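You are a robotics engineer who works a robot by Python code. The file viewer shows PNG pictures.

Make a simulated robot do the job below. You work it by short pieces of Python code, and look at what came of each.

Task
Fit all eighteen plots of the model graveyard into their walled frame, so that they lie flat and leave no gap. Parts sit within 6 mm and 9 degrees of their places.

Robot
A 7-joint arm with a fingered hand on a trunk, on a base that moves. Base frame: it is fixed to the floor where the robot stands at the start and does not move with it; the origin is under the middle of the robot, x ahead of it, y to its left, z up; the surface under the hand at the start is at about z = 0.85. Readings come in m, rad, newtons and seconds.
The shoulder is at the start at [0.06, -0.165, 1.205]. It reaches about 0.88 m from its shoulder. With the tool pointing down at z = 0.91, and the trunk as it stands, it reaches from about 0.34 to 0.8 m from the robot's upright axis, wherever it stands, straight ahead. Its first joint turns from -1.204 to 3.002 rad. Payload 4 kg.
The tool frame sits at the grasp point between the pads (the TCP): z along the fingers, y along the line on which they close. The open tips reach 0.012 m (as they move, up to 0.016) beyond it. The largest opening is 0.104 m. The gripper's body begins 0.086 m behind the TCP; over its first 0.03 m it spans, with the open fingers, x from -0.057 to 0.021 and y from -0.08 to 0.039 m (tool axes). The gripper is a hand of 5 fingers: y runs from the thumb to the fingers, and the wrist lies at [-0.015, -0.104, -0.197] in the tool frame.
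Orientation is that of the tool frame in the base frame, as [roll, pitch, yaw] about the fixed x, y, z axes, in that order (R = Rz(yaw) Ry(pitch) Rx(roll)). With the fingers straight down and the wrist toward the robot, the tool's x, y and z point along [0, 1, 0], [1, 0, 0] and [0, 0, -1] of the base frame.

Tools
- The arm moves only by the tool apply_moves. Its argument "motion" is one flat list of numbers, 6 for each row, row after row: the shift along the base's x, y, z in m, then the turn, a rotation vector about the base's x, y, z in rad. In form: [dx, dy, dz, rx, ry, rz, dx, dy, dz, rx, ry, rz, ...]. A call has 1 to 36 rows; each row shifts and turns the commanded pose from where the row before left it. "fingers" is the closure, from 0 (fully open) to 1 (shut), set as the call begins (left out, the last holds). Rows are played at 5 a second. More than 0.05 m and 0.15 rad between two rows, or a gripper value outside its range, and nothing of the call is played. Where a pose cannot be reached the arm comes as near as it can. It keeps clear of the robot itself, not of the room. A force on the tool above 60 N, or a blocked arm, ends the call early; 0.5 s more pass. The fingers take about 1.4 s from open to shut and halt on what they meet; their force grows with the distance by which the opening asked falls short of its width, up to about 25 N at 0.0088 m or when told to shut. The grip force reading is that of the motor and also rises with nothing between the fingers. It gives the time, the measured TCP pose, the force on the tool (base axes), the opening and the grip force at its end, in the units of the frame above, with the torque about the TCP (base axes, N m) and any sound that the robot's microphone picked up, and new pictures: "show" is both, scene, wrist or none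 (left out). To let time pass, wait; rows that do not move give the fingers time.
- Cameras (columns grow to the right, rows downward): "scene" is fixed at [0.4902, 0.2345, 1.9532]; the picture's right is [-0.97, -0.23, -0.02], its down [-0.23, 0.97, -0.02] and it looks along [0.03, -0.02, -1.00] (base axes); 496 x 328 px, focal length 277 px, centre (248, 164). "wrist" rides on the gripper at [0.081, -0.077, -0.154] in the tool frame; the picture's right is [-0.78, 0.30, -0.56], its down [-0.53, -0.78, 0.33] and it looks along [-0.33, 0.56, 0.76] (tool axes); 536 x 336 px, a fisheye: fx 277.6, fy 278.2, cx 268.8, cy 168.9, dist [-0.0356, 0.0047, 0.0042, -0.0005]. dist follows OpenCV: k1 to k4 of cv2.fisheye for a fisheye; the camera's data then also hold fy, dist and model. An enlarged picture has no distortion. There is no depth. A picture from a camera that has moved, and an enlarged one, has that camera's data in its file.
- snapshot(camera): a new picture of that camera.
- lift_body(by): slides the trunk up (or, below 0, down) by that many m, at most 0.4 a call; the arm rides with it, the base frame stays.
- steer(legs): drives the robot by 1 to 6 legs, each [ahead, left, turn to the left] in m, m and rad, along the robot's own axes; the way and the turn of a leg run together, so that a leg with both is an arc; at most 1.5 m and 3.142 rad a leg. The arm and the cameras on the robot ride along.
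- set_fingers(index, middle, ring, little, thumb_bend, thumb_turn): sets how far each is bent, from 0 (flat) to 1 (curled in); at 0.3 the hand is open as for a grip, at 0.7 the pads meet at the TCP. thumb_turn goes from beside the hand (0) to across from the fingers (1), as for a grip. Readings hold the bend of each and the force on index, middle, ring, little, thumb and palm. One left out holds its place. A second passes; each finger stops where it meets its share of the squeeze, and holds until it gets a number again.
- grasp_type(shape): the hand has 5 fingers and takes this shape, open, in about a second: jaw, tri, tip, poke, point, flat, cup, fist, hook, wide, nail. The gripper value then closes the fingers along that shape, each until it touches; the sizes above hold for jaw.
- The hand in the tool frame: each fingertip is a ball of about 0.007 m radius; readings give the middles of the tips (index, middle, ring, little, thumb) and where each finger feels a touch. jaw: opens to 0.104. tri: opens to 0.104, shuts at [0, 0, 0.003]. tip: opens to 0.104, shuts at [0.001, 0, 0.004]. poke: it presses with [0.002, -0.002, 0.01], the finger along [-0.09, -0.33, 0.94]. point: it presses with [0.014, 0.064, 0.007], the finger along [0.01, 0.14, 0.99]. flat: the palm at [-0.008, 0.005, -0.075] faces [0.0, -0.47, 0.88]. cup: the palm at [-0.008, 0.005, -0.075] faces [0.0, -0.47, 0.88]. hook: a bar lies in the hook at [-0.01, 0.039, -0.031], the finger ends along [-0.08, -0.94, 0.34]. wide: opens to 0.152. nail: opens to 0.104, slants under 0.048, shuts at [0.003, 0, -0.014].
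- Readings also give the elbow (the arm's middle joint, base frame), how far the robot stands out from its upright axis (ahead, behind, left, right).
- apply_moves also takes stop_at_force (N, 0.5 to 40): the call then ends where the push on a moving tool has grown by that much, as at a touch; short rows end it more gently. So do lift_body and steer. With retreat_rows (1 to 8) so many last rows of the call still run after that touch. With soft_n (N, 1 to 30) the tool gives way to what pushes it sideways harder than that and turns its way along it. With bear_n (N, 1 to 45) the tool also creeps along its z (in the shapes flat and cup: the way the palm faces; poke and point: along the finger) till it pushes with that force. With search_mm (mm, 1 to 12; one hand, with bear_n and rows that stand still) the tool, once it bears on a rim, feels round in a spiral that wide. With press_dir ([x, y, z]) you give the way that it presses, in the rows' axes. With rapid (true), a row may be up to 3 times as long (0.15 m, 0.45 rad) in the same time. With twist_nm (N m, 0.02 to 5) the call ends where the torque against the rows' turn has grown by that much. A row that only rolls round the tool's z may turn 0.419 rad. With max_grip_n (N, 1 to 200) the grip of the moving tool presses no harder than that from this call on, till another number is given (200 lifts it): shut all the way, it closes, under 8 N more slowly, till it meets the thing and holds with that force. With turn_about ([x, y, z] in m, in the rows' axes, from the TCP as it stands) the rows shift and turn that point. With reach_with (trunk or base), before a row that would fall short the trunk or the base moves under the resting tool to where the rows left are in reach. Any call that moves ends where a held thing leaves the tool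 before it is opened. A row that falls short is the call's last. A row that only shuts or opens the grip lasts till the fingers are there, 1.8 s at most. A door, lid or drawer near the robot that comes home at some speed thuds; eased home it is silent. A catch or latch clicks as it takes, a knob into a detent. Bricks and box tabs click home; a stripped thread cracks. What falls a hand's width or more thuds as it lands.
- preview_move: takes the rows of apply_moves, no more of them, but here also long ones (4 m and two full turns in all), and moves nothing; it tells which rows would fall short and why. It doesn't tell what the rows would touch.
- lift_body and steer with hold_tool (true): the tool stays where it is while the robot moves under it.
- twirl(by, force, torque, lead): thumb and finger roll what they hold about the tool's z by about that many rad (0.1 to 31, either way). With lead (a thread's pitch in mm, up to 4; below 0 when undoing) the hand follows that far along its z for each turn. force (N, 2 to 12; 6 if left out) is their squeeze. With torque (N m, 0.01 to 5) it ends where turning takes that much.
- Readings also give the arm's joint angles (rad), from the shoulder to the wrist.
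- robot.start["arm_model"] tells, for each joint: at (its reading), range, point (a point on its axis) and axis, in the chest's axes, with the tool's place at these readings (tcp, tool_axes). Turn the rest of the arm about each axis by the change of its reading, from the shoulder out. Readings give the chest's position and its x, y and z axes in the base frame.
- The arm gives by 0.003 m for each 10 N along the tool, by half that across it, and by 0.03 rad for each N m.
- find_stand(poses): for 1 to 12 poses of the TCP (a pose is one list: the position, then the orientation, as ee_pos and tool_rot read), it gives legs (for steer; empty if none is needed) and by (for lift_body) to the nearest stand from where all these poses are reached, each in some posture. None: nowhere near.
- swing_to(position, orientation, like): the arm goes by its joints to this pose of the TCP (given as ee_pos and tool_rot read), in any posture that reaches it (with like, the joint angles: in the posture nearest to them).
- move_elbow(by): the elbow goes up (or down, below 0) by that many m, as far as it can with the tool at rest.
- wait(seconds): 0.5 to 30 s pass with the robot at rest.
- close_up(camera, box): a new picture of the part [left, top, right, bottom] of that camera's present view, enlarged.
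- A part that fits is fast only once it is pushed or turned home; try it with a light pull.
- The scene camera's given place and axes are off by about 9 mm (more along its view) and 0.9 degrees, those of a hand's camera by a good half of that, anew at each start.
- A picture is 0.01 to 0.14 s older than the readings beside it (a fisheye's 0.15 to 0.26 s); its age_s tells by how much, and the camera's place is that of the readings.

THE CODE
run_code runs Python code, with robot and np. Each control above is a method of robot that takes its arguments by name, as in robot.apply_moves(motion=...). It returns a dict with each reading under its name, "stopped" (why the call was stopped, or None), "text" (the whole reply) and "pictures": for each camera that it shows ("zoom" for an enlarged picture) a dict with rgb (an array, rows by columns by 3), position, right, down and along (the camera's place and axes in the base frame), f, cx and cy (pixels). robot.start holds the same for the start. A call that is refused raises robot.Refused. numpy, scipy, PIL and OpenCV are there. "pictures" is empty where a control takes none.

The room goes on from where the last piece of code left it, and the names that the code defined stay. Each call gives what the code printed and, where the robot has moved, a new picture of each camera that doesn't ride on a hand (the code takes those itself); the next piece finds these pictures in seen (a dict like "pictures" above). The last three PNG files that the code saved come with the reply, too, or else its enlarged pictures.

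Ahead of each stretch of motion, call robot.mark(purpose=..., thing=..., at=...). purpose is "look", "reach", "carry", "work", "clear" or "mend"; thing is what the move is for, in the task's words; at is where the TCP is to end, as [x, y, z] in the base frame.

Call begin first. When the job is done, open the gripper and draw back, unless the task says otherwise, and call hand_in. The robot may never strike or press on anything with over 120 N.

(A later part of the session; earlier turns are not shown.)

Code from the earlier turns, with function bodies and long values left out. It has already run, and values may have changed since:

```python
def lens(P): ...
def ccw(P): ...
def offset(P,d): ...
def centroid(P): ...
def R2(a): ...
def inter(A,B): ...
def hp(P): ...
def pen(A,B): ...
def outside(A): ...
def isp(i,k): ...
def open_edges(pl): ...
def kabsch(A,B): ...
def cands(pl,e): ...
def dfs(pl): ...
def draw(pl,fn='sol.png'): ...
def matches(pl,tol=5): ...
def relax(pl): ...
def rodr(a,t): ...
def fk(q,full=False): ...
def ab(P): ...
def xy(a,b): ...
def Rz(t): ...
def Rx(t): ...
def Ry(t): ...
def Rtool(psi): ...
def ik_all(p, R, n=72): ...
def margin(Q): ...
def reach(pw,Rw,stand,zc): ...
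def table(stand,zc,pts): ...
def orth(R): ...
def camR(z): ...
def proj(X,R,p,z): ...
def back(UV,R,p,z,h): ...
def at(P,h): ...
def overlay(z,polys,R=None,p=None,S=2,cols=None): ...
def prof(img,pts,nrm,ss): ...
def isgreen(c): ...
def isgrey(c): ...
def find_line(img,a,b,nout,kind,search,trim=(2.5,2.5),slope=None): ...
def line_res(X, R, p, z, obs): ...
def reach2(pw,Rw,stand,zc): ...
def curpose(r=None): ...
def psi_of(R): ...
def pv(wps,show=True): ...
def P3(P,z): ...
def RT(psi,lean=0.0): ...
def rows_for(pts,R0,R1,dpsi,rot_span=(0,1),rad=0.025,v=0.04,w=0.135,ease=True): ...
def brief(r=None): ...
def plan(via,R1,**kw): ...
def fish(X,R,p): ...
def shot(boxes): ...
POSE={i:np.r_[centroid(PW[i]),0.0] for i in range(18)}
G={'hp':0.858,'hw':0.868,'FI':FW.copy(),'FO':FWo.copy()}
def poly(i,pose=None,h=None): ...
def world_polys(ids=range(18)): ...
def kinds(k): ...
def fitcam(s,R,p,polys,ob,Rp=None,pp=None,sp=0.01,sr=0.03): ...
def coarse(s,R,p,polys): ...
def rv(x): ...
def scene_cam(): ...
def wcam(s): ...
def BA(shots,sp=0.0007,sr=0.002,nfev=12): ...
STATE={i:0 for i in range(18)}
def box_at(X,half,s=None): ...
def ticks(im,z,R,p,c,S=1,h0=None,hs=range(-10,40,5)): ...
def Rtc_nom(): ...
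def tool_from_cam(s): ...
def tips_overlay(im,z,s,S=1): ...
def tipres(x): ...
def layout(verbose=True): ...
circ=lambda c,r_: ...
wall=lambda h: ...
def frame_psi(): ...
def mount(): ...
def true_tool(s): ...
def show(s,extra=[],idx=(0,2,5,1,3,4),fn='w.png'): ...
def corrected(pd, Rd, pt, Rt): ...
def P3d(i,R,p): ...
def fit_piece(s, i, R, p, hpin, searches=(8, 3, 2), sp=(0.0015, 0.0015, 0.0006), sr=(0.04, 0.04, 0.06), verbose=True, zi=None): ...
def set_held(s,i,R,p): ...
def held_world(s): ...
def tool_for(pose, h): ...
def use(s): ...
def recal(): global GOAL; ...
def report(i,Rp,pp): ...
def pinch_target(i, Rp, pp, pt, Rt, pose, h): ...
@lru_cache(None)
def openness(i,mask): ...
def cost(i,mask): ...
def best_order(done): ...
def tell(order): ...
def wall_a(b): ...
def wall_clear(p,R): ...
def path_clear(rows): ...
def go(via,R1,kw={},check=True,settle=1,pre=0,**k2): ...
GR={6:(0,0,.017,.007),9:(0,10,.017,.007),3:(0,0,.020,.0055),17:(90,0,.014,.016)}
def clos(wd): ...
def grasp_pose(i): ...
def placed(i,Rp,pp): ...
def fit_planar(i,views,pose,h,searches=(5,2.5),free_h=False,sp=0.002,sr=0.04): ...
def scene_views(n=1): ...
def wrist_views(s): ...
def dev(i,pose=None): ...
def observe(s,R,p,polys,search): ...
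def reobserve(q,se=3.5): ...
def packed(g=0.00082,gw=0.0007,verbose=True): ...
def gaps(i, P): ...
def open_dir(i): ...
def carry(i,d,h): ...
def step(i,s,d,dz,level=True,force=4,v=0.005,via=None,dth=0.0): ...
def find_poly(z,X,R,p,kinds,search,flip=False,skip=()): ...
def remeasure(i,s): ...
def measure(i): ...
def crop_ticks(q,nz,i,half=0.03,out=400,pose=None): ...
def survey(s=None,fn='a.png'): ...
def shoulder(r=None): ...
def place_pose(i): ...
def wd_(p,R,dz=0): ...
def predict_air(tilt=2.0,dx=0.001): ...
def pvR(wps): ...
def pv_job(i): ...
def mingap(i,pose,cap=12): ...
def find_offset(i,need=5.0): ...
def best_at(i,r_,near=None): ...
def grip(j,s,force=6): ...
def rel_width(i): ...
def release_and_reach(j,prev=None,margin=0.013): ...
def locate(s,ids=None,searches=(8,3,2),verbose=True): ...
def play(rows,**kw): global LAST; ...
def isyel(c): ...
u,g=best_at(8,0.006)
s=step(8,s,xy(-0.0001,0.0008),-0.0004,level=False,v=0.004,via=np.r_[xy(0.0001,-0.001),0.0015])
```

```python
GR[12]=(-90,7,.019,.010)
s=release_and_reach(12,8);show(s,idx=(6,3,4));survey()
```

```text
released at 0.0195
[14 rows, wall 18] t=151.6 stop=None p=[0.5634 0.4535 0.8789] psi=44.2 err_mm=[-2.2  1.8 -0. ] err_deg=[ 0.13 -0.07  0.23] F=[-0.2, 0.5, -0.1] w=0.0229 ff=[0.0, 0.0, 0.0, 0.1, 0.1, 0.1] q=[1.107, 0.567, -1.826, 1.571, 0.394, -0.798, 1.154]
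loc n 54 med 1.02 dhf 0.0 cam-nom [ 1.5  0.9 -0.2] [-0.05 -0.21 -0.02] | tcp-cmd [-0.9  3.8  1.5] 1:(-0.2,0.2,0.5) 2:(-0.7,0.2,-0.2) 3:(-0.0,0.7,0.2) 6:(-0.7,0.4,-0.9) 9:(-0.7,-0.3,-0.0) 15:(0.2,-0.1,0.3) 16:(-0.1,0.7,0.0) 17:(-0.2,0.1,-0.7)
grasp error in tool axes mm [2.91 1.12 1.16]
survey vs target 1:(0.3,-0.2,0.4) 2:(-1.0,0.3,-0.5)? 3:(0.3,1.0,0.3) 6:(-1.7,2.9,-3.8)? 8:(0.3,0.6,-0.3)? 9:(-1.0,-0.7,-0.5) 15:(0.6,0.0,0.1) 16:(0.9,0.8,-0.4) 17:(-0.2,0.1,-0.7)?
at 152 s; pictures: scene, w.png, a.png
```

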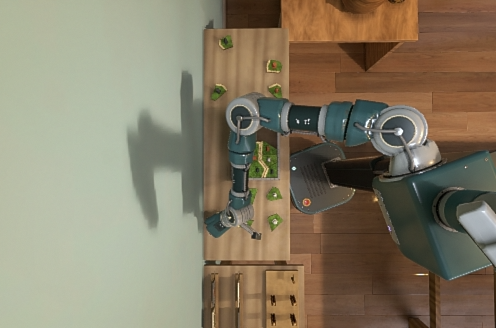

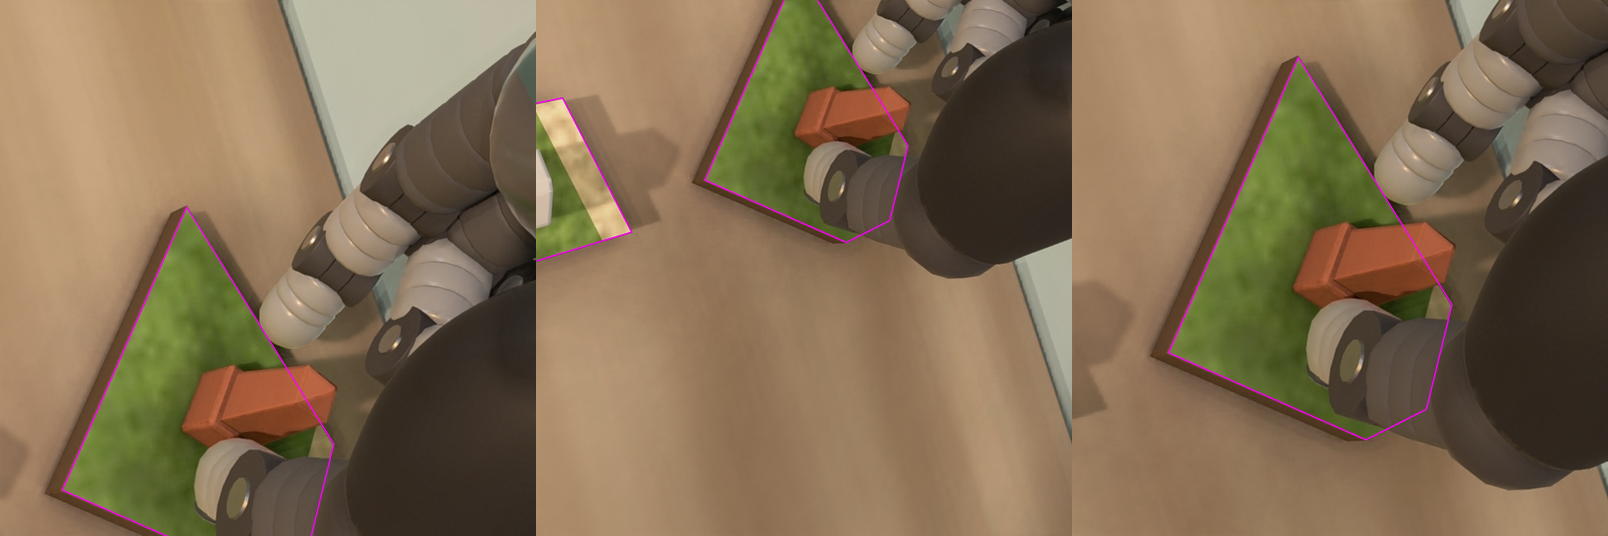

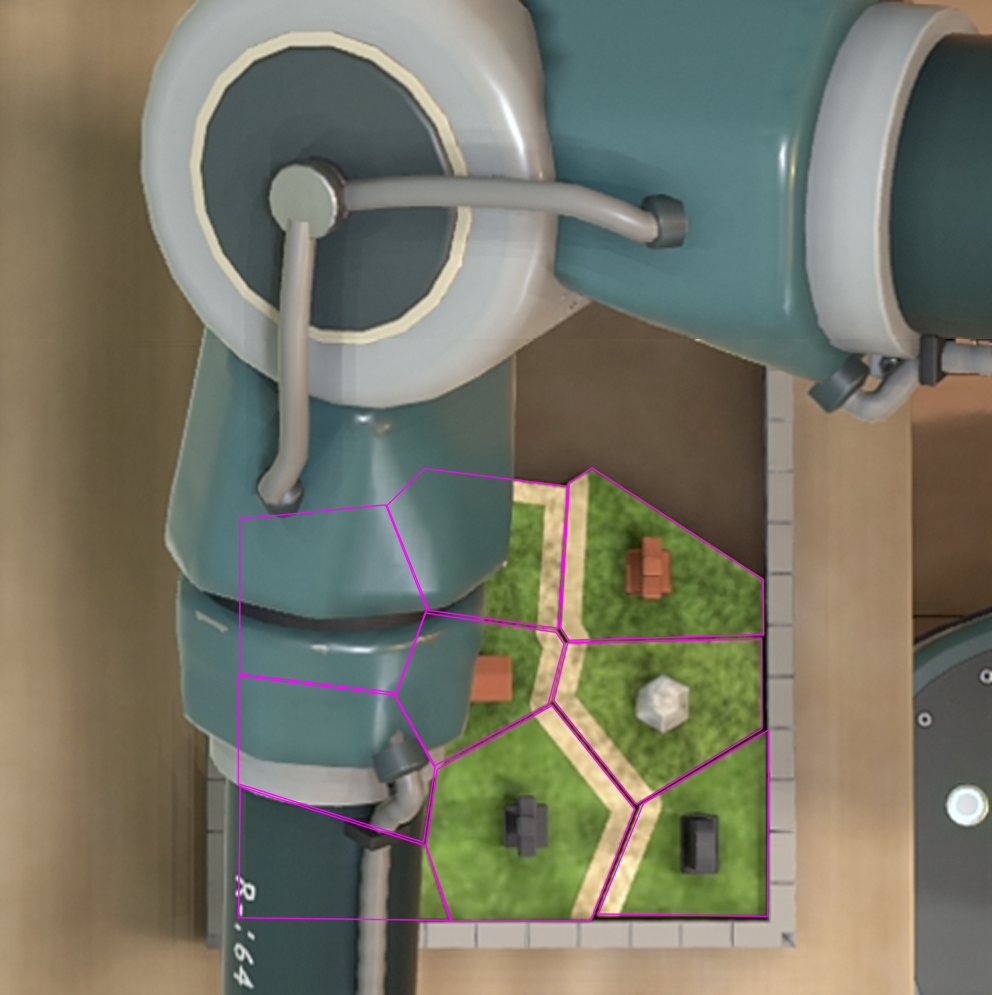

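```python
s['use']=True
old=centroid(G['FI']);recal();TGT=packed(verbose=False);sh=centroid(G['FI'])-old;print(sh)
for k in range(18):
    if STATE[k]==1: POSE[k][:2]+=sh
locate(s,[k for k in range(18) if STATE[k]==0])
s=grip(12,s,force=7)
predict_air(1.5,0.0)
D,g=find_offset(12,6);print(ab(D),g)
s=carry(12,D,G['hf']+0.006)
```

```text
it 4 med 0.35010975456612725 rms 0.6234993646512084
x  [  0.0774  13.8743  -2.1759   5.5331  -1.0895 -10.3322  -2.2866  10.9306   4.4274  -0.0576   2.5871  -9.2002 859.0075 873.9366]
sd [0.9409 1.1504 1.0684 1.3031 1.1293 1.313  0.9073 0.6891 0.9647 0.3768 0.3673 0.6967 0.7537 0.7564]
[[ 1.09  0.55 -1.31  0.04  0.34  0.44]
 [-0.38  0.27 -0.22  1.29  0.4   0.66]
 [ 0.08  0.26 -0.49 -0.62  0.36  0.71]
 [-0.46  1.54  0.99  0.51  0.22 -0.29]
 [ 0.72  0.75 -0.52 -1.28 -0.99 -1.13]
 [-1.01  0.46  0.18  0.32  1.13  1.2 ]
 [-0.29  0.35 -1.57 -0.23  0.16 -0.54]
 [ 0.58  0.11 -0.03 -0.98 -0.47 -0.39]
 [ 0.6  -0.21  1.97 -0.3  -0.33  0.17]
 [ 1.26 -0.6  -0.74 -0.36 -0.8  -1.06]
 [-0.75  0.23  1.54  0.38 -0.66  0.34]
 [-0.1  -2.79 -0.3   1.13  0.67 -0.1 ]]
gaps mm [0.9994 1.2622] rms 0.06728591209057805 max 0.229437954957736
[-0.0001 -0.    ]
loc n 50 med 0.54 dhf 0.0 cam-nom [ 1.2  0.5 -0. ] [ 0.03 -0.12  0.01] | tcp-cmd [-1.5  3.7  1.5] 
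t=153.7 stop=None p=[0.5667 0.4513 0.8799] psi=43.9 err_mm=[-0.7  2.  -0.3] err_deg=[ 0.1   0.09 -0.01] F=[0.0, 1.1, 0.7] w=0.0063 ff=[6.2, 0.0, 0.0, 0.0, 6.3, 0.0] q=[1.11, 0.576, -1.826, 1.573, 0.4, -0.792, 1.147]
[0.001, 0.0112, 0.0043] [-0.0003, -0.0093, 0.0031] [[0.0008, 0.0062, 0.0035], None, None, None, [0.0011, -0.0042, 0.0028]]
loc n 20 med 0.61 dhf 0.0 cam-nom [ 0.4 -0.5 -1.4] [ 0.1  -0.03  0.02] | tcp-cmd [-0.5  2.5  1.2] 
grasp error mm [-1.4  -0.51  0.47]
piece 12 edges [0, 1, 2, 3] of 5 n 28 med 0.24 max 0.7 drot [-0.05  0.27  0.07] dp [ 0.96  1.58 -0.14] sd [0.09 0.17 0.05] [0.08 0.03 0.15]
[-0.006  -0.0127] 6.557704783709262
planned gap 6.557704783709262
[23 rows, wall 16] t=158.5 stop=None p=[0.5594 0.1039 0.8976] psi=-89.9 err_mm=[ 0.  -1.1  1. ] err_deg=[0.02 0.25 0.07] F=[0.1, -0.1, -0.9] w=0.0047 ff=[6.3, 0.1, 0.0, 0.0, 6.2, 0.0] q=[0.747, 1.005, -1.379, 1.778, 0.874, -1.848, 2.733]
loc n 132 med 0.28 dhf -0.02 cam-nom [ 1.9  1.1 -0.7] [-0.01  0.04  0.04] | tcp-cmd [ 1.3 -0.1  1.8] 1:(0.3,0.1,0.5) 2:(-0.3,0.3,-0.3) 3:(0.3,1.0,0.3) 6:(-0.6,0.6,-0.9) 8:(-0.1,1.0,-0.1) 9:(-0.9,-0.6,-0.5) 15:(0.6,0.1,0.1) 16:(0.3,0.7,-0.1) 17:(0.3,0.2,-0.5)
piece 12 edges [0, 1, 2, 3] of 5 n 28 med 0.39 max 1.5 drot [-0.03  0.35  1.14] dp [0.25 0.69 0.13] sd [0.12 0.16 0.06] [0.06 0.07 0.16]
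plot 12 vs target: a,b mm [ -5.6  -13.69] z 4.91 lowest 4.64 rot deg [-0.13  0.59  1.11] gaps {'w3': 5.83}
at 159 s; pictures: scene, g.png, w.png
```

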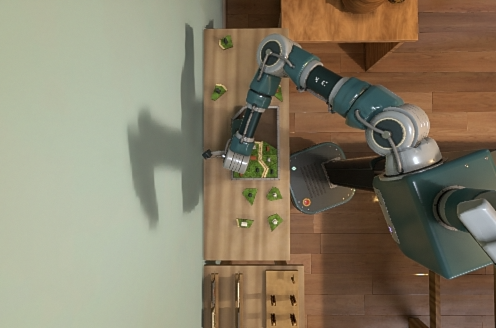

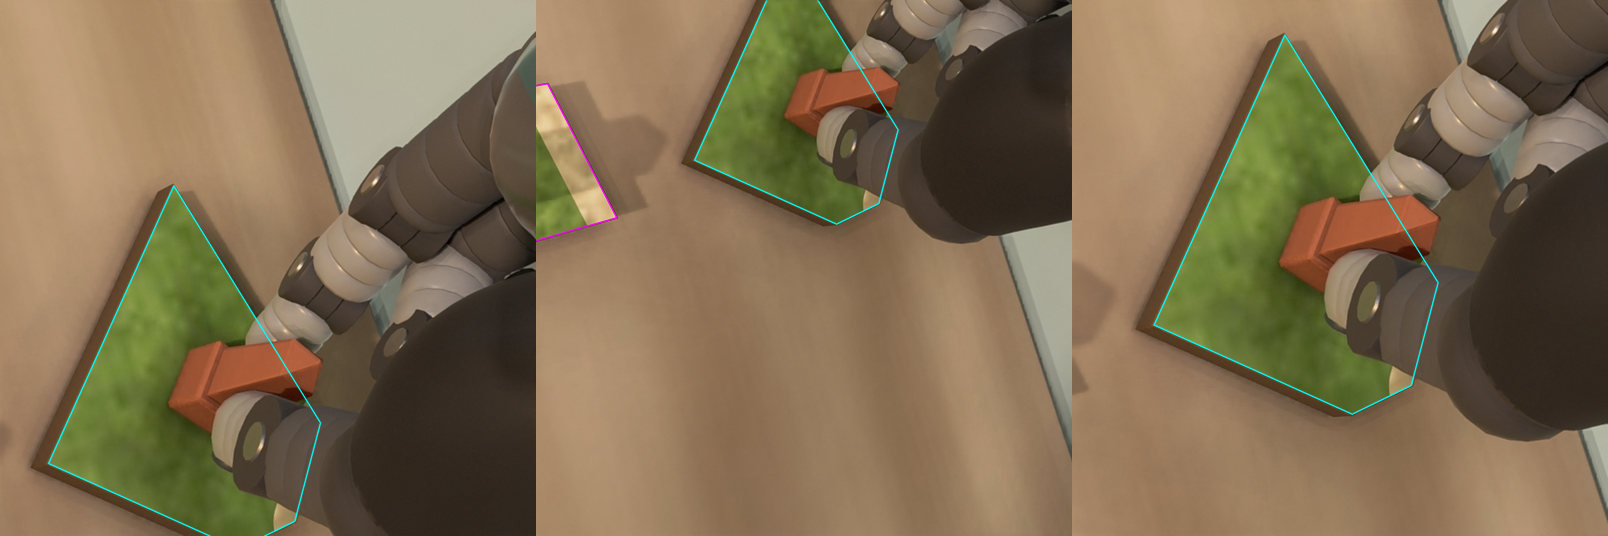

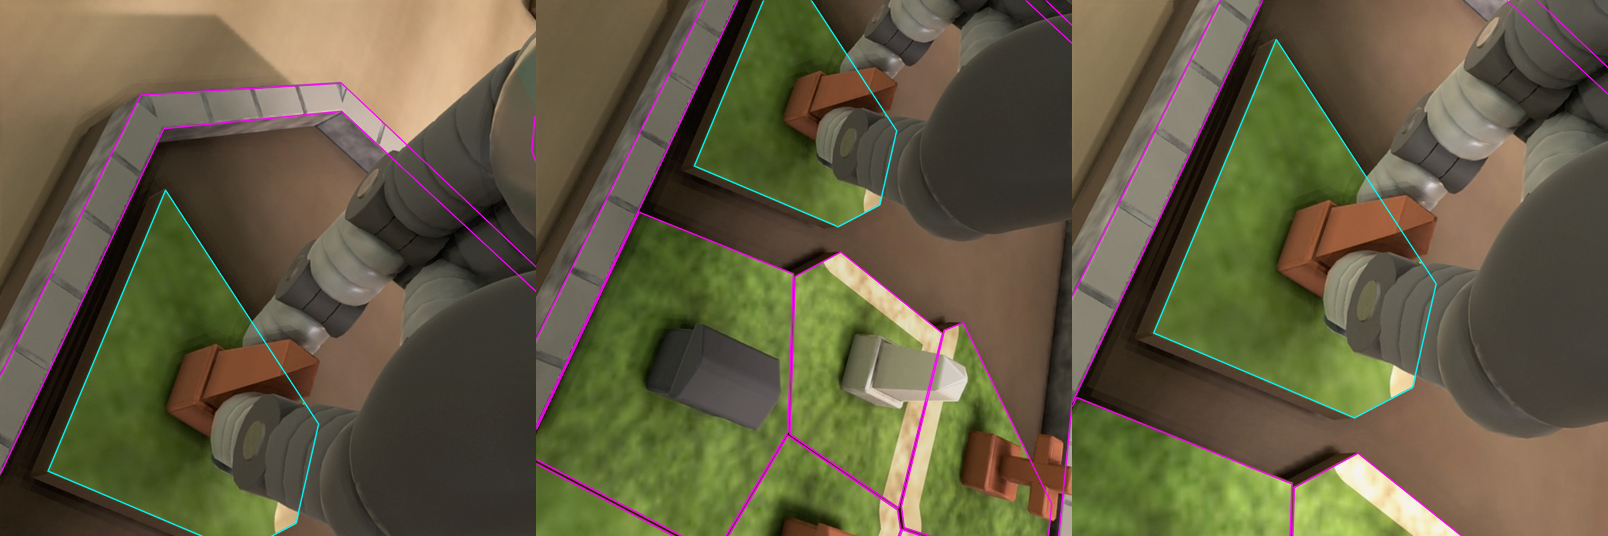

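```python
u,g=best_at(12,0.0045);print(ab(u),g)
s=step(12,s,u,0.002,v=0.005)
```

```text
[-0.0021 -0.004 ] 3.130957434408832
[6 rows, wall 27] t=159.9 stop=None p=[0.56   0.1159 0.8958] psi=-90.8 err_mm=[-0.3  0.6  2.2] err_deg=[-0.06  0.08  0.28] F=[0.6, 0.7, -0.4] w=0.0047 ff=[6.4, 0.0, 0.0, 0.0, 6.3, 0.0] q=[0.749, 0.974, -1.374, 1.763, 0.871, -1.861, 2.759]
mean F [-0.57, -0.13, -0.37]
loc n 144 med 0.25 dhf 0.02 cam-nom [0.2 0.6 1.1] [-0.03  0.02 -0.02] | tcp-cmd [1.1 1.  3. ] 1:(0.3,0.2,0.4) 2:(-0.3,0.4,-0.3) 3:(0.3,1.0,0.3) 6:(-0.6,0.6,-0.8) 8:(-0.1,1.1,-0.2) 9:(-0.9,-0.6,-0.5) 15:(0.6,-0.1,0.5) 16:(0.4,0.8,0.1) 17:(0.4,0.3,-0.6)
piece 12 edges [0, 1, 2, 3] of 5 n 28 med 0.36 max 1.7 drot [0.14 0.05 0.04] dp [0.21 0.18 0.39] sd [0.12 0.16 0.06] [0.06 0.07 0.17]
plot 12 vs target: a,b mm [-1.75 -2.66] z 3.64 lowest 3.49 rot deg [ 0.22 -0.16  0.37] gaps {'w3': 2.51, 2: 3.44, 8: 2.57}
at 160 s; pictures: scene, w.png
```

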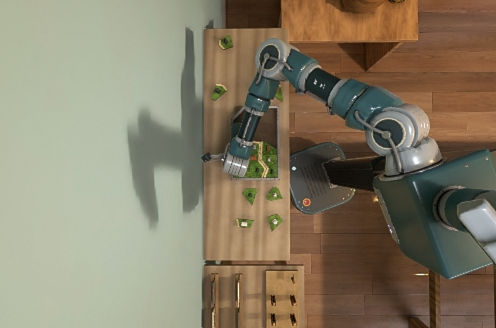

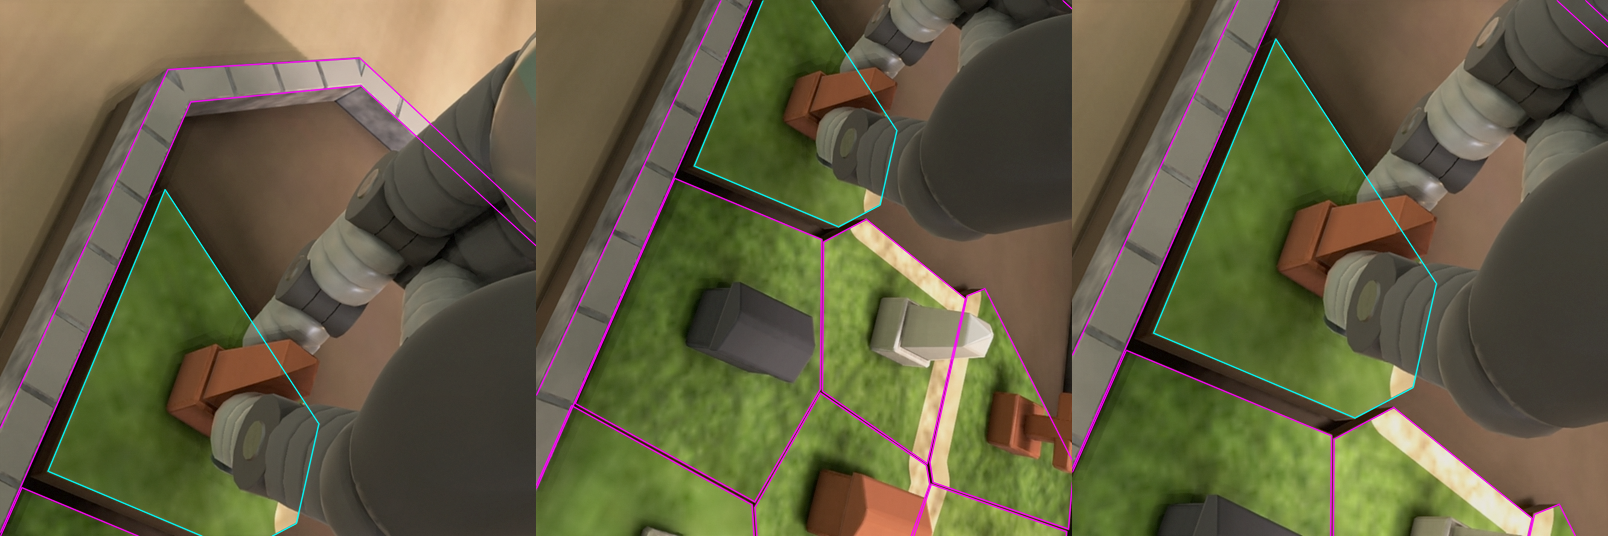

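```python
s=step(12,s,xy(0.0002,0.0009),-0.0004,level=False,v=0.003,via=np.r_[xy(-0.0003,-0.0005),0.0015])
```

```text
[6 rows, wall 25] t=161.3 stop=None p=[0.5613 0.1189 0.8922] psi=-91.2 err_mm=[-0.2 -0.4  2.6] err_deg=[0.11 0.12 0.23] F=[-0.8, -0.8, 2.5] w=0.0047 ff=[7.1, 0.0, 0.0, 0.0, 6.5, 0.0] q=[0.749, 0.956, -1.37, 1.738, 0.874, -1.861, 2.758]
mean F [-0.3, -0.42, 2.28]
loc n 136 med 0.25 dhf -0.05 cam-nom [0.6 0.9 1.2] [-0.06  0.04  0.02] | tcp-cmd [1.6 1.4 4. ] 1:(0.2,0.2,0.4) 2:(-0.3,0.6,-0.5) 3:(0.3,1.0,0.3) 6:(-0.6,0.7,-0.8) 8:(-0.1,1.1,-0.1) 9:(-0.9,-0.6,-0.5) 15:(0.6,0.0,0.6) 16:(0.2,0.9,0.0) 17:(0.2,0.5,-0.7)
piece 12 edges [0, 1, 3] of 5 n 18 med 0.26 max 1.5 drot [ 0.02 -0.88 -0.67] dp [-0.6  -0.28  0.08] sd [0.33 0.43 0.21] [0.45 0.31 0.66]
plot 12 vs target: a,b mm [0.45 1.09] z 0.63 lowest 0.04 rot deg [ 0.28 -0.98 -0.8 ] gaps {'w3': 0.46, 2: 0.26, 8: 1.13}
at 161 s; pictures: scene, w.png
```

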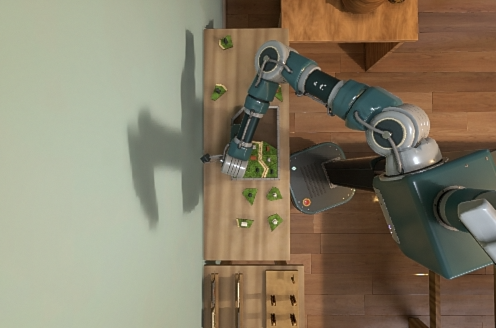

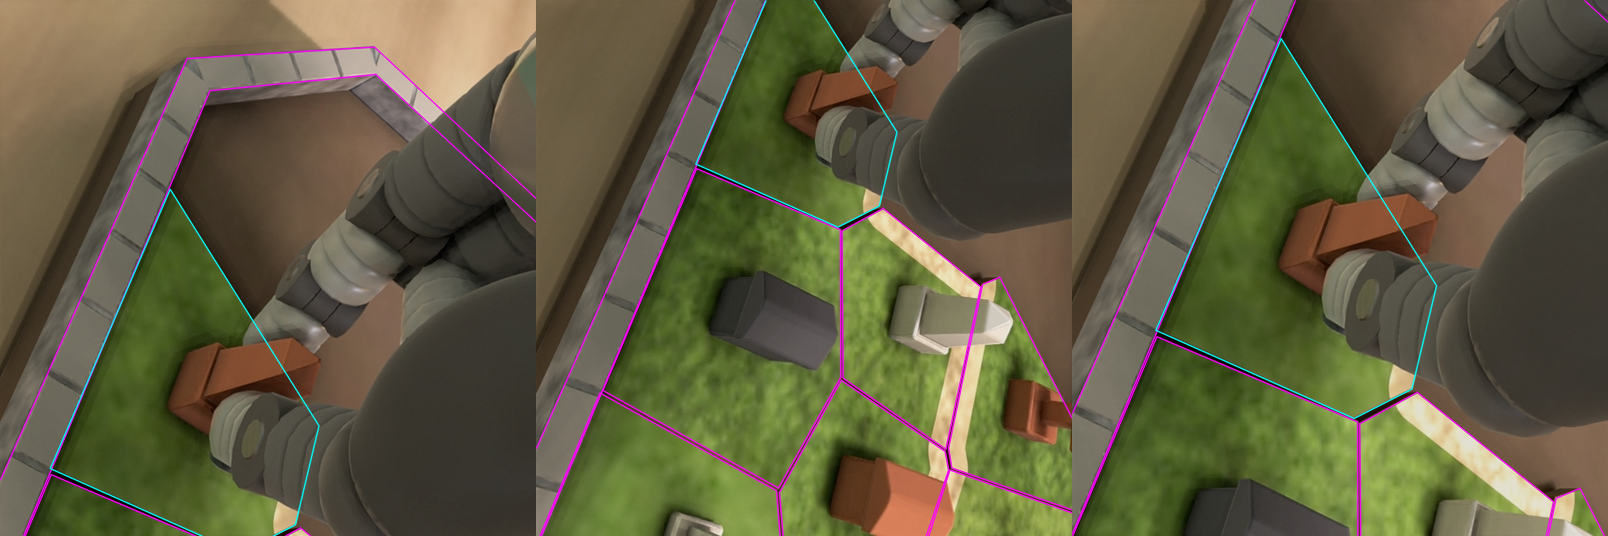

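```python
placed(12,s['Rp'],s['pp'])
BIAS=np.array([0.0006,0.0018,0.0026])
print(pv_job(10))
s=release_and_reach(10,12);show(s,idx=(6,3,4));survey()
```

```text
7 rows: every row is in reach
released at 0.0188
[15 rows, wall 25] t=166.0 stop=None p=[0.4765 0.3293 0.8741] psi=-17.7 err_mm=[0.  1.2 1.6] err_deg=[ 0.23 -0.05  0.19] F=[-0.2, 0.1, -0.6] w=0.0271 ff=[0.0, 0.1, 0.0, 0.0, 0.0, 0.0] q=[0.902, 0.625, -1.792, 1.93, 0.279, -1.637, 2.232]
loc n 72 med 0.48 dhf -0.04 cam-nom [ 1.  -0.2  0.2] [ 0.01 -0.03  0.07] | tcp-cmd [0.8 2.9 2.8] 1:(0.2,0.2,0.4) 2:(-0.3,0.6,-0.5) 3:(0.1,1.1,0.4) 6:(-0.6,0.7,-0.8) 8:(-0.1,1.1,-0.1) 9:(-1.0,-0.5,-0.4) 15:(0.6,0.0,0.6) 16:(0.2,0.9,0.0) 17:(0.2,0.5,-0.7)
grasp error in tool axes mm [ 1.12  0.13 -2.18]
survey vs target 1:(0.2,0.2,0.4)? 2:(-0.0,0.7,-0.3) 3:(0.2,1.0,0.2) 6:(-0.5,1.1,-1.0) 8:(-0.4,0.7,0.2) 9:(-0.5,-0.7,0.1)? 12:(0.4,0.4,-1.4) 15:(0.6,0.1,0.3)? 16:(0.2,0.9,0.4) 17:(0.8,0.3,0.2)
at 166 s; pictures: scene, w.png, a.png
```

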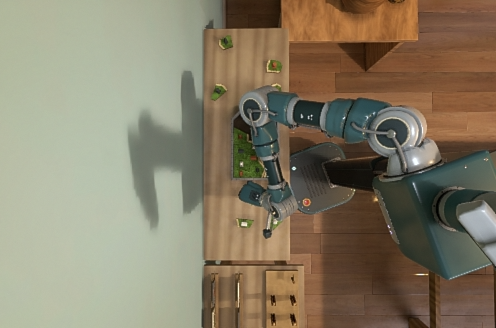

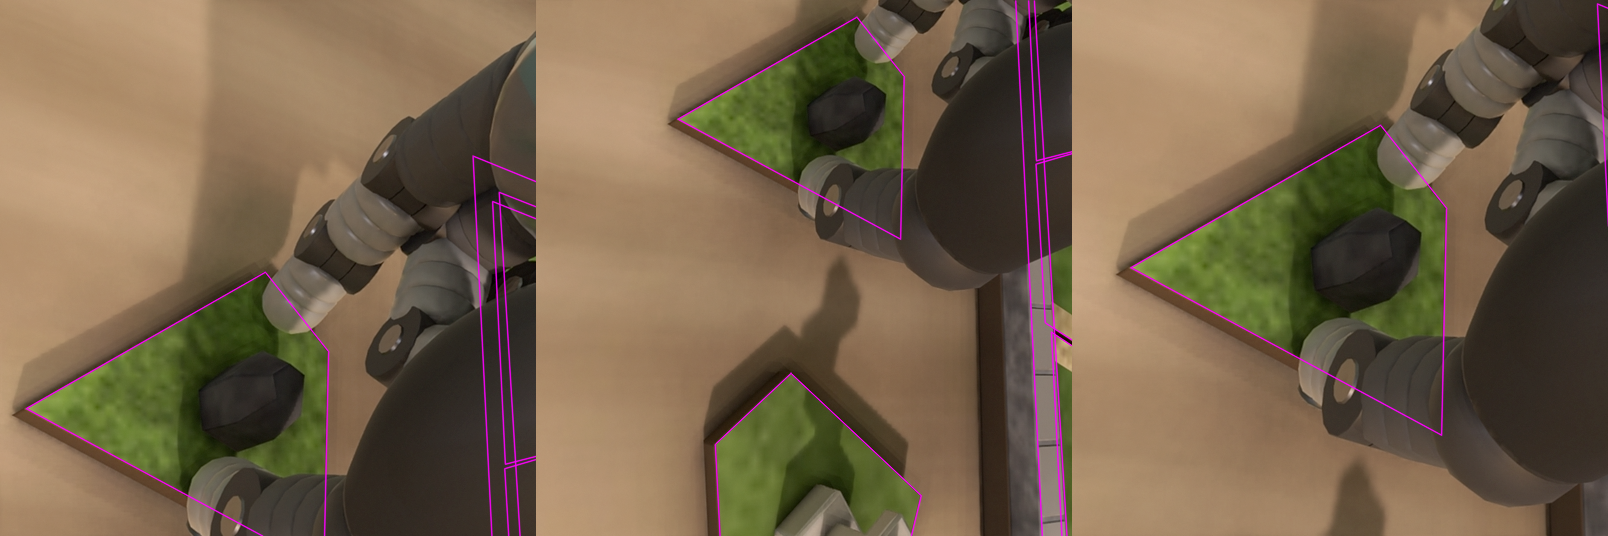

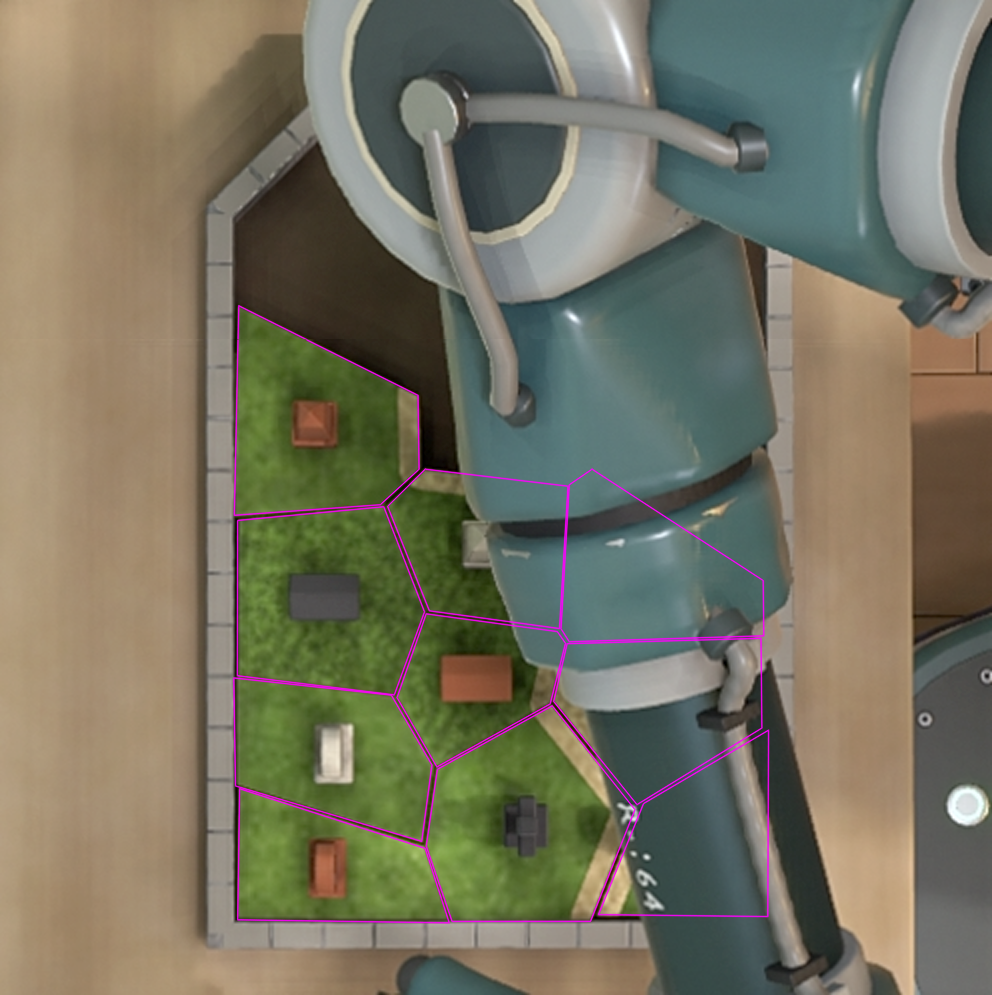

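```python
s['use']=True
s=grip(10,s,force=7)
predict_air(0.8,0.0003)
D,g=find_offset(10,6);print(ab(D),g)
s=carry(10,D,G['hf']+0.006)
```

```text
t=168.3 stop=None p=[0.4755 0.3284 0.8723] psi=-17.9 err_mm=[-0.7  1.5  2. ] err_deg=[ 0.23 -0.05  0.08] F=[1.3, -1.2, 0.1] w=0.0094 ff=[6.7, 0.0, 0.1, 0.1, 6.5, 0.1] q=[0.897, 0.627, -1.794, 1.925, 0.276, -1.632, 2.234]
[0.0005, 0.011, 0.0043] [0.0003, -0.0147, 0.0024] [[0.0013, 0.0056, 0.004], None, None, None, [0.0017, -0.0096, 0.0035]]
loc n 36 med 0.64 dhf 0.0 cam-nom [ 1.3 -0.8 -0.6] [ 0.07  0.04 -0.  ] | tcp-cmd [1.4 2.6 2.6] 
grasp error mm [-0.3   0.64  0.21]
piece 10 edges [0, 1, 2, 3] of 4 n 34 med 0.49 max 1.7 drot [ 0.06 -0.68  2.87] dp [ 0.36  0.15 -0.07] sd [0.19 0.18 0.05] [0.1  0.08 0.28]
[ 0.0058 -0.0105] 6.599232758600082
planned gap 6.599232758600082
[12 rows, wall 136] t=171.0 stop=None p=[0.4525 0.0925 0.892 ] psi=-3.4 err_mm=[0.5 2.8 3.5] err_deg=[ 0.12 -0.   -0.3 ] F=[-0.1, -0.2, 0.0] w=0.0094 ff=[6.5, 0.1, 0.0, 0.0, 6.5, 0.0] q=[0.78, 1.367, -2.051, 2.281, -0.286, -1.183, 2.18]
loc n 288 med 0.56 dhf -0.29 cam-nom [-0.3 -0.1  0.1] [ 0.06 -0.18  0.15] | tcp-cmd [0.5 4.2 3.6] 1:(0.2,0.0,0.4) 2:(-0.2,0.6,-0.4) 3:(0.2,0.7,0.3) 6:(-0.3,0.6,-0.7) 8:(-0.0,1.0,-0.2) 9:(-0.6,-0.5,-0.0) 12:(0.2,0.6,-1.1) 15:(0.6,-0.1,0.6) 16:(0.3,0.8,0.1) 17:(0.3,0.4,-0.5)
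piece 10 edges [0, 1, 2, 3] of 4 n 34 med 0.39 max 2.3 drot [-0.45 -0.48 -1.44] dp [ 0.52 -0.67 -0.99] sd [0.21 0.27 0.05] [0.16 0.08 0.4 ]
plot 10 vs target: a,b mm [ 6.7  -9.01] z 6.0 lowest 5.6 rot deg [-0.28 -0.46 -1.55] gaps {1: 3.66}
at 171 s; pictures: scene, g.png, w.png
```

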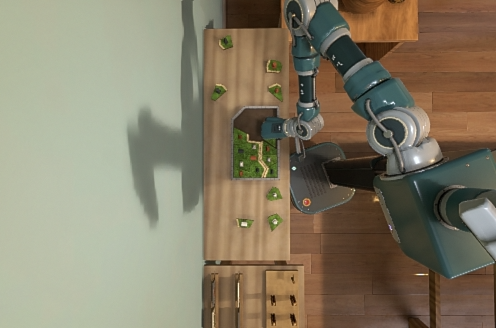

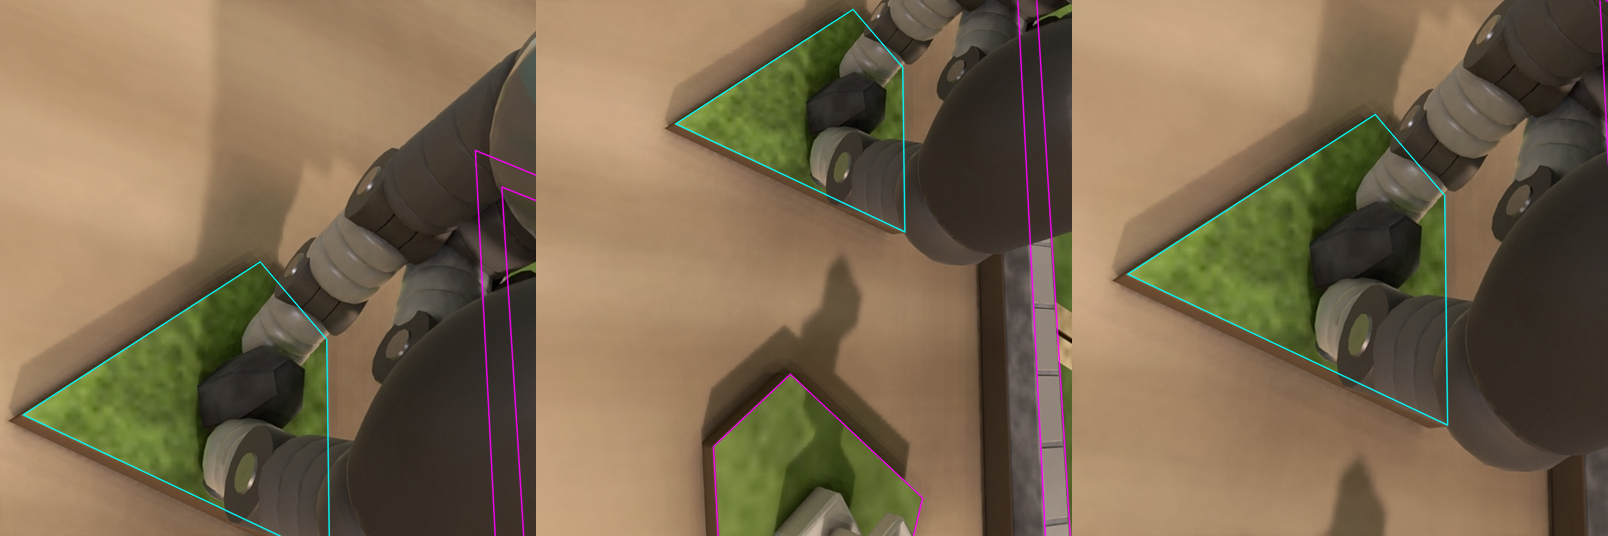

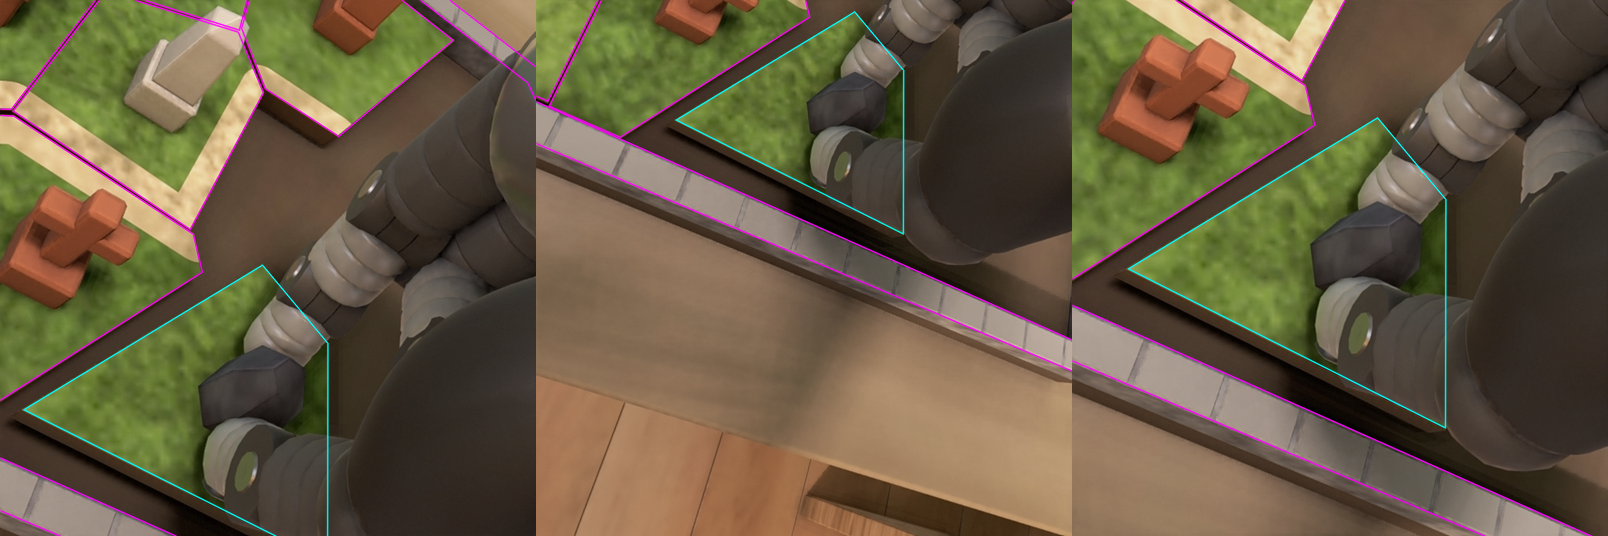

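```python
u,g=best_at(10,0.0045);print(ab(u),g)
s=step(10,s,u,0.002,v=0.005)
```

```text
[ 0.0022 -0.0039] 2.967941692983922
[5 rows, wall 214] t=172.2 stop=None p=[0.4471 0.0951 0.8865] psi=-1.5 err_mm=[0.6 1.5 2. ] err_deg=[-0.15 -0.22  0.04] F=[-0.4, -0.5, -1.3] w=0.0094 ff=[6.8, 0.1, 0.1, 0.1, 6.8, 0.0] q=[0.77, 1.356, -2.056, 2.274, -0.309, -1.173, 2.175]
mean F [0.3, 0.34, 0.0]
loc n 270 med 0.58 dhf -0.16 cam-nom [-0.2  0.1  1.1] [ 0.07 -0.14  0.1 ] | tcp-cmd [1.3 2.3 3.3] 1:(0.1,-0.0,0.4) 2:(-0.2,0.5,-0.3) 3:(0.2,0.7,0.3) 6:(-0.3,0.5,-0.7) 8:(-0.1,1.0,-0.1) 9:(-0.6,-0.5,-0.0) 12:(0.2,0.7,-1.2) 15:(0.6,-0.2,0.6) 16:(0.2,0.7,0.1) 17:(0.2,0.3,-0.5)
piece 10 edges [0, 1, 2, 3] of 4 n 34 med 0.48 max 2.9 drot [-0.05 -0.08 -1.38] dp [ 0.03  0.3  -0.1 ] sd [0.18 0.21 0.05] [0.11 0.06 0.29]
plot 10 vs target: a,b mm [ 2.61 -5.75] z 1.64 lowest 1.26 rot deg [-0.31 -0.39 -1.24] gaps {'w1': 2.87, 1: 3.28}
at 172 s; pictures: scene, w.png
```

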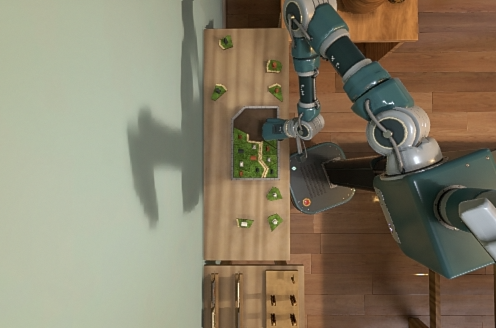

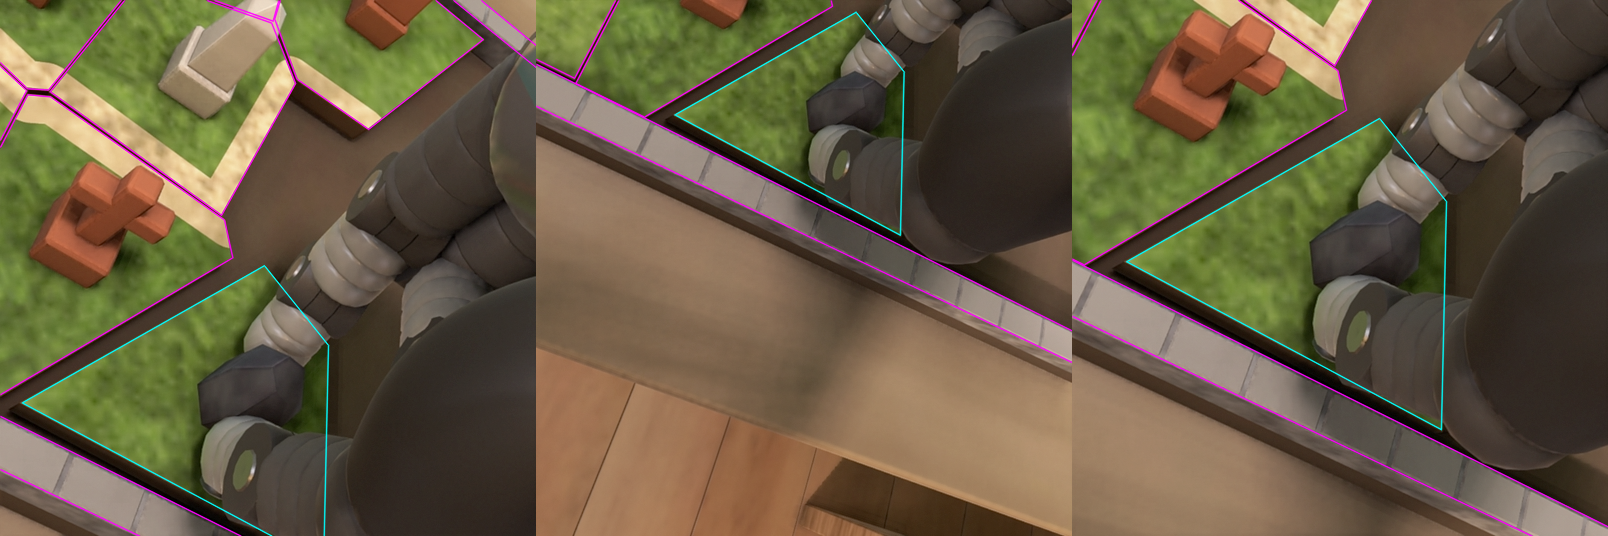

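```python
s=step(10,s,xy(-0.0005,0.0008),-0.0003,level=False,v=0.003,via=np.r_[xy(0.0004,-0.001),0.0012])
```

```text
[6 rows, wall 218] t=173.6 stop=None p=[0.4424 0.1    0.8841] psi=-0.3 err_mm=[0.3 0.8 1.5] err_deg=[-0.14 -0.22  0.06] F=[1.8, 0.4, 0.3] w=0.0091 ff=[7.9, 0.0, 0.1, 0.0, 6.3, 0.1] q=[0.759, 1.339, -2.056, 2.271, -0.321, -1.18, 2.168]
mean F [1.37, -0.01, 0.22]
loc n 282 med 0.56 dhf -0.15 cam-nom [-0.8  0.1  0.8] [ 0.09 -0.08  0.03] | tcp-cmd [1.  2.  2.5] 1:(0.2,-0.0,0.3) 2:(-0.2,0.4,-0.2) 3:(0.2,0.7,0.3) 6:(-0.2,0.5,-0.7) 8:(-0.1,0.9,-0.2) 9:(-0.6,-0.5,-0.0) 12:(0.2,0.7,-1.3) 15:(0.6,-0.2,0.5) 16:(0.2,0.7,0.1) 17:(0.2,0.3,-0.5)
piece 10 edges [0, 2, 3] of 4 n 24 med 0.34 max 1.1 drot [-0.5  -0.29  0.09] dp [0.63 0.13 0.13] sd [0.39 0.63 0.06] [0.53 0.18 0.66]
plot 10 vs target: a,b mm [-0.07  0.4 ] z -1.03 lowest -1.81 rot deg [-0.77 -0.65  0.15] gaps {'w1': 0.88, 1: 0.63}
at 174 s; pictures: scene, w.png
```

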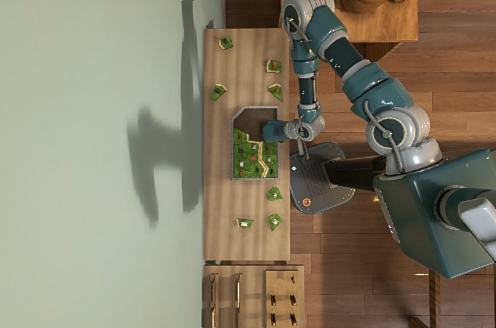

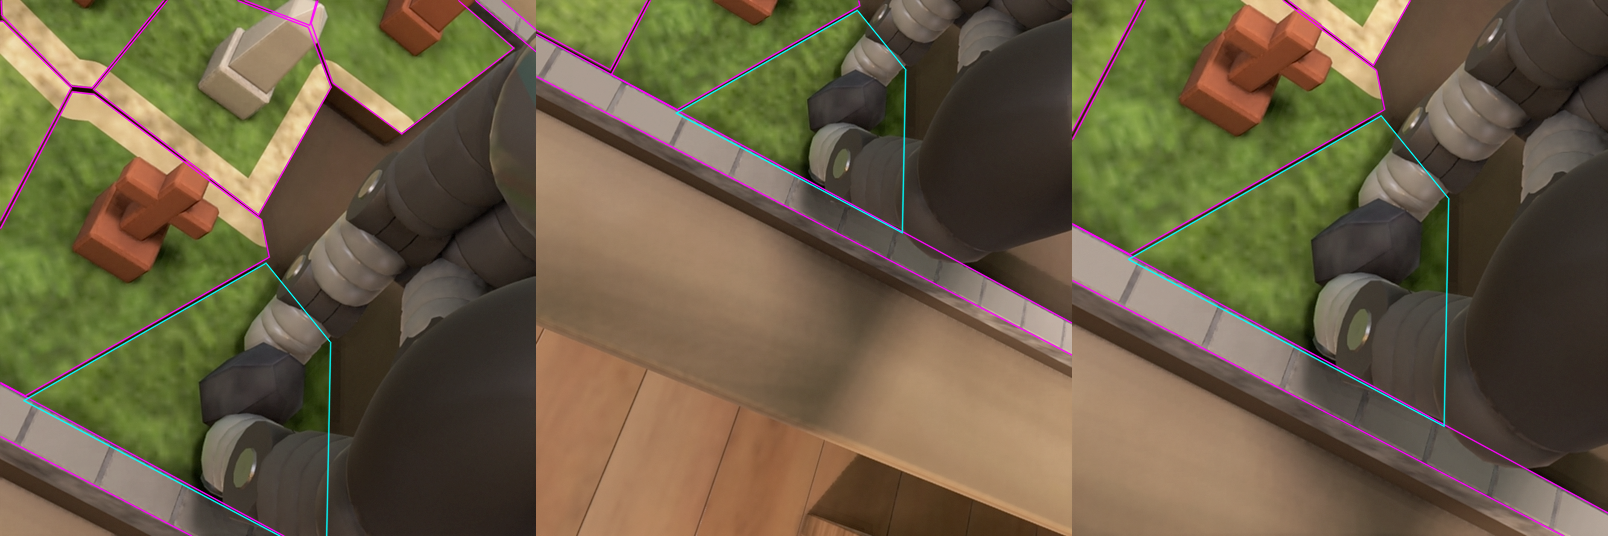

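```python
placed(10,s['Rp'],s['pp'])
GR[10]=(0,0,.0105,.0155)
print(pv_job(4))
s=release_and_reach(4,10);show(s,idx=(6,3,4));survey()
```

```text
6 rows: every row is in reach
released at 0.0274
[14 rows, wall 220] t=179.0 stop=None p=[ 0.4958 -0.1889  0.8786] psi=1.6 err_mm=[-2.3 -3.4  2.6] err_deg=[ 0.19 -0.28  0.12] F=[0.4, -0.3, -0.9] w=0.0255 ff=[0.0, 0.0, 0.0, 0.0, 0.0, 0.1] q=[1.742, 2.29, -2.562, 1.703, -1.501, 0.106, 2.705]
loc n 114 med 0.41 dhf -0.03 cam-nom [0.6 0.3 1. ] [ 0.02 -0.05  0.01] | tcp-cmd [-1.5 -1.8  4. ] 1:(0.2,-0.0,0.3) 2:(-0.2,0.4,-0.2) 3:(0.2,0.7,0.3) 6:(-0.2,0.5,-0.7) 8:(-0.1,0.9,-0.2) 9:(-0.6,-0.5,-0.0) 12:(0.3,0.4,-1.3) 15:(0.6,-0.2,0.5) 16:(0.2,0.7,0.1) 17:(0.2,0.3,-0.5)
grasp error in tool axes mm [-2.95 -2.95 -1.38]
survey vs target 1:(0.3,-0.0,0.5) 2:(-0.0,0.7,-0.4) 3:(0.2,1.0,0.3) 6:(-0.5,1.1,-1.0) 8:(-0.1,0.8,-0.3) 9:(-1.0,-0.6,-0.5) 10:(-1.1,0.7,0.1) 12:(0.4,0.5,-1.5) 15:(0.6,0.0,0.0) 16:(0.3,0.9,0.3) 17:(0.8,0.3,0.3)
at 179 s; pictures: scene, w.png, a.png
```

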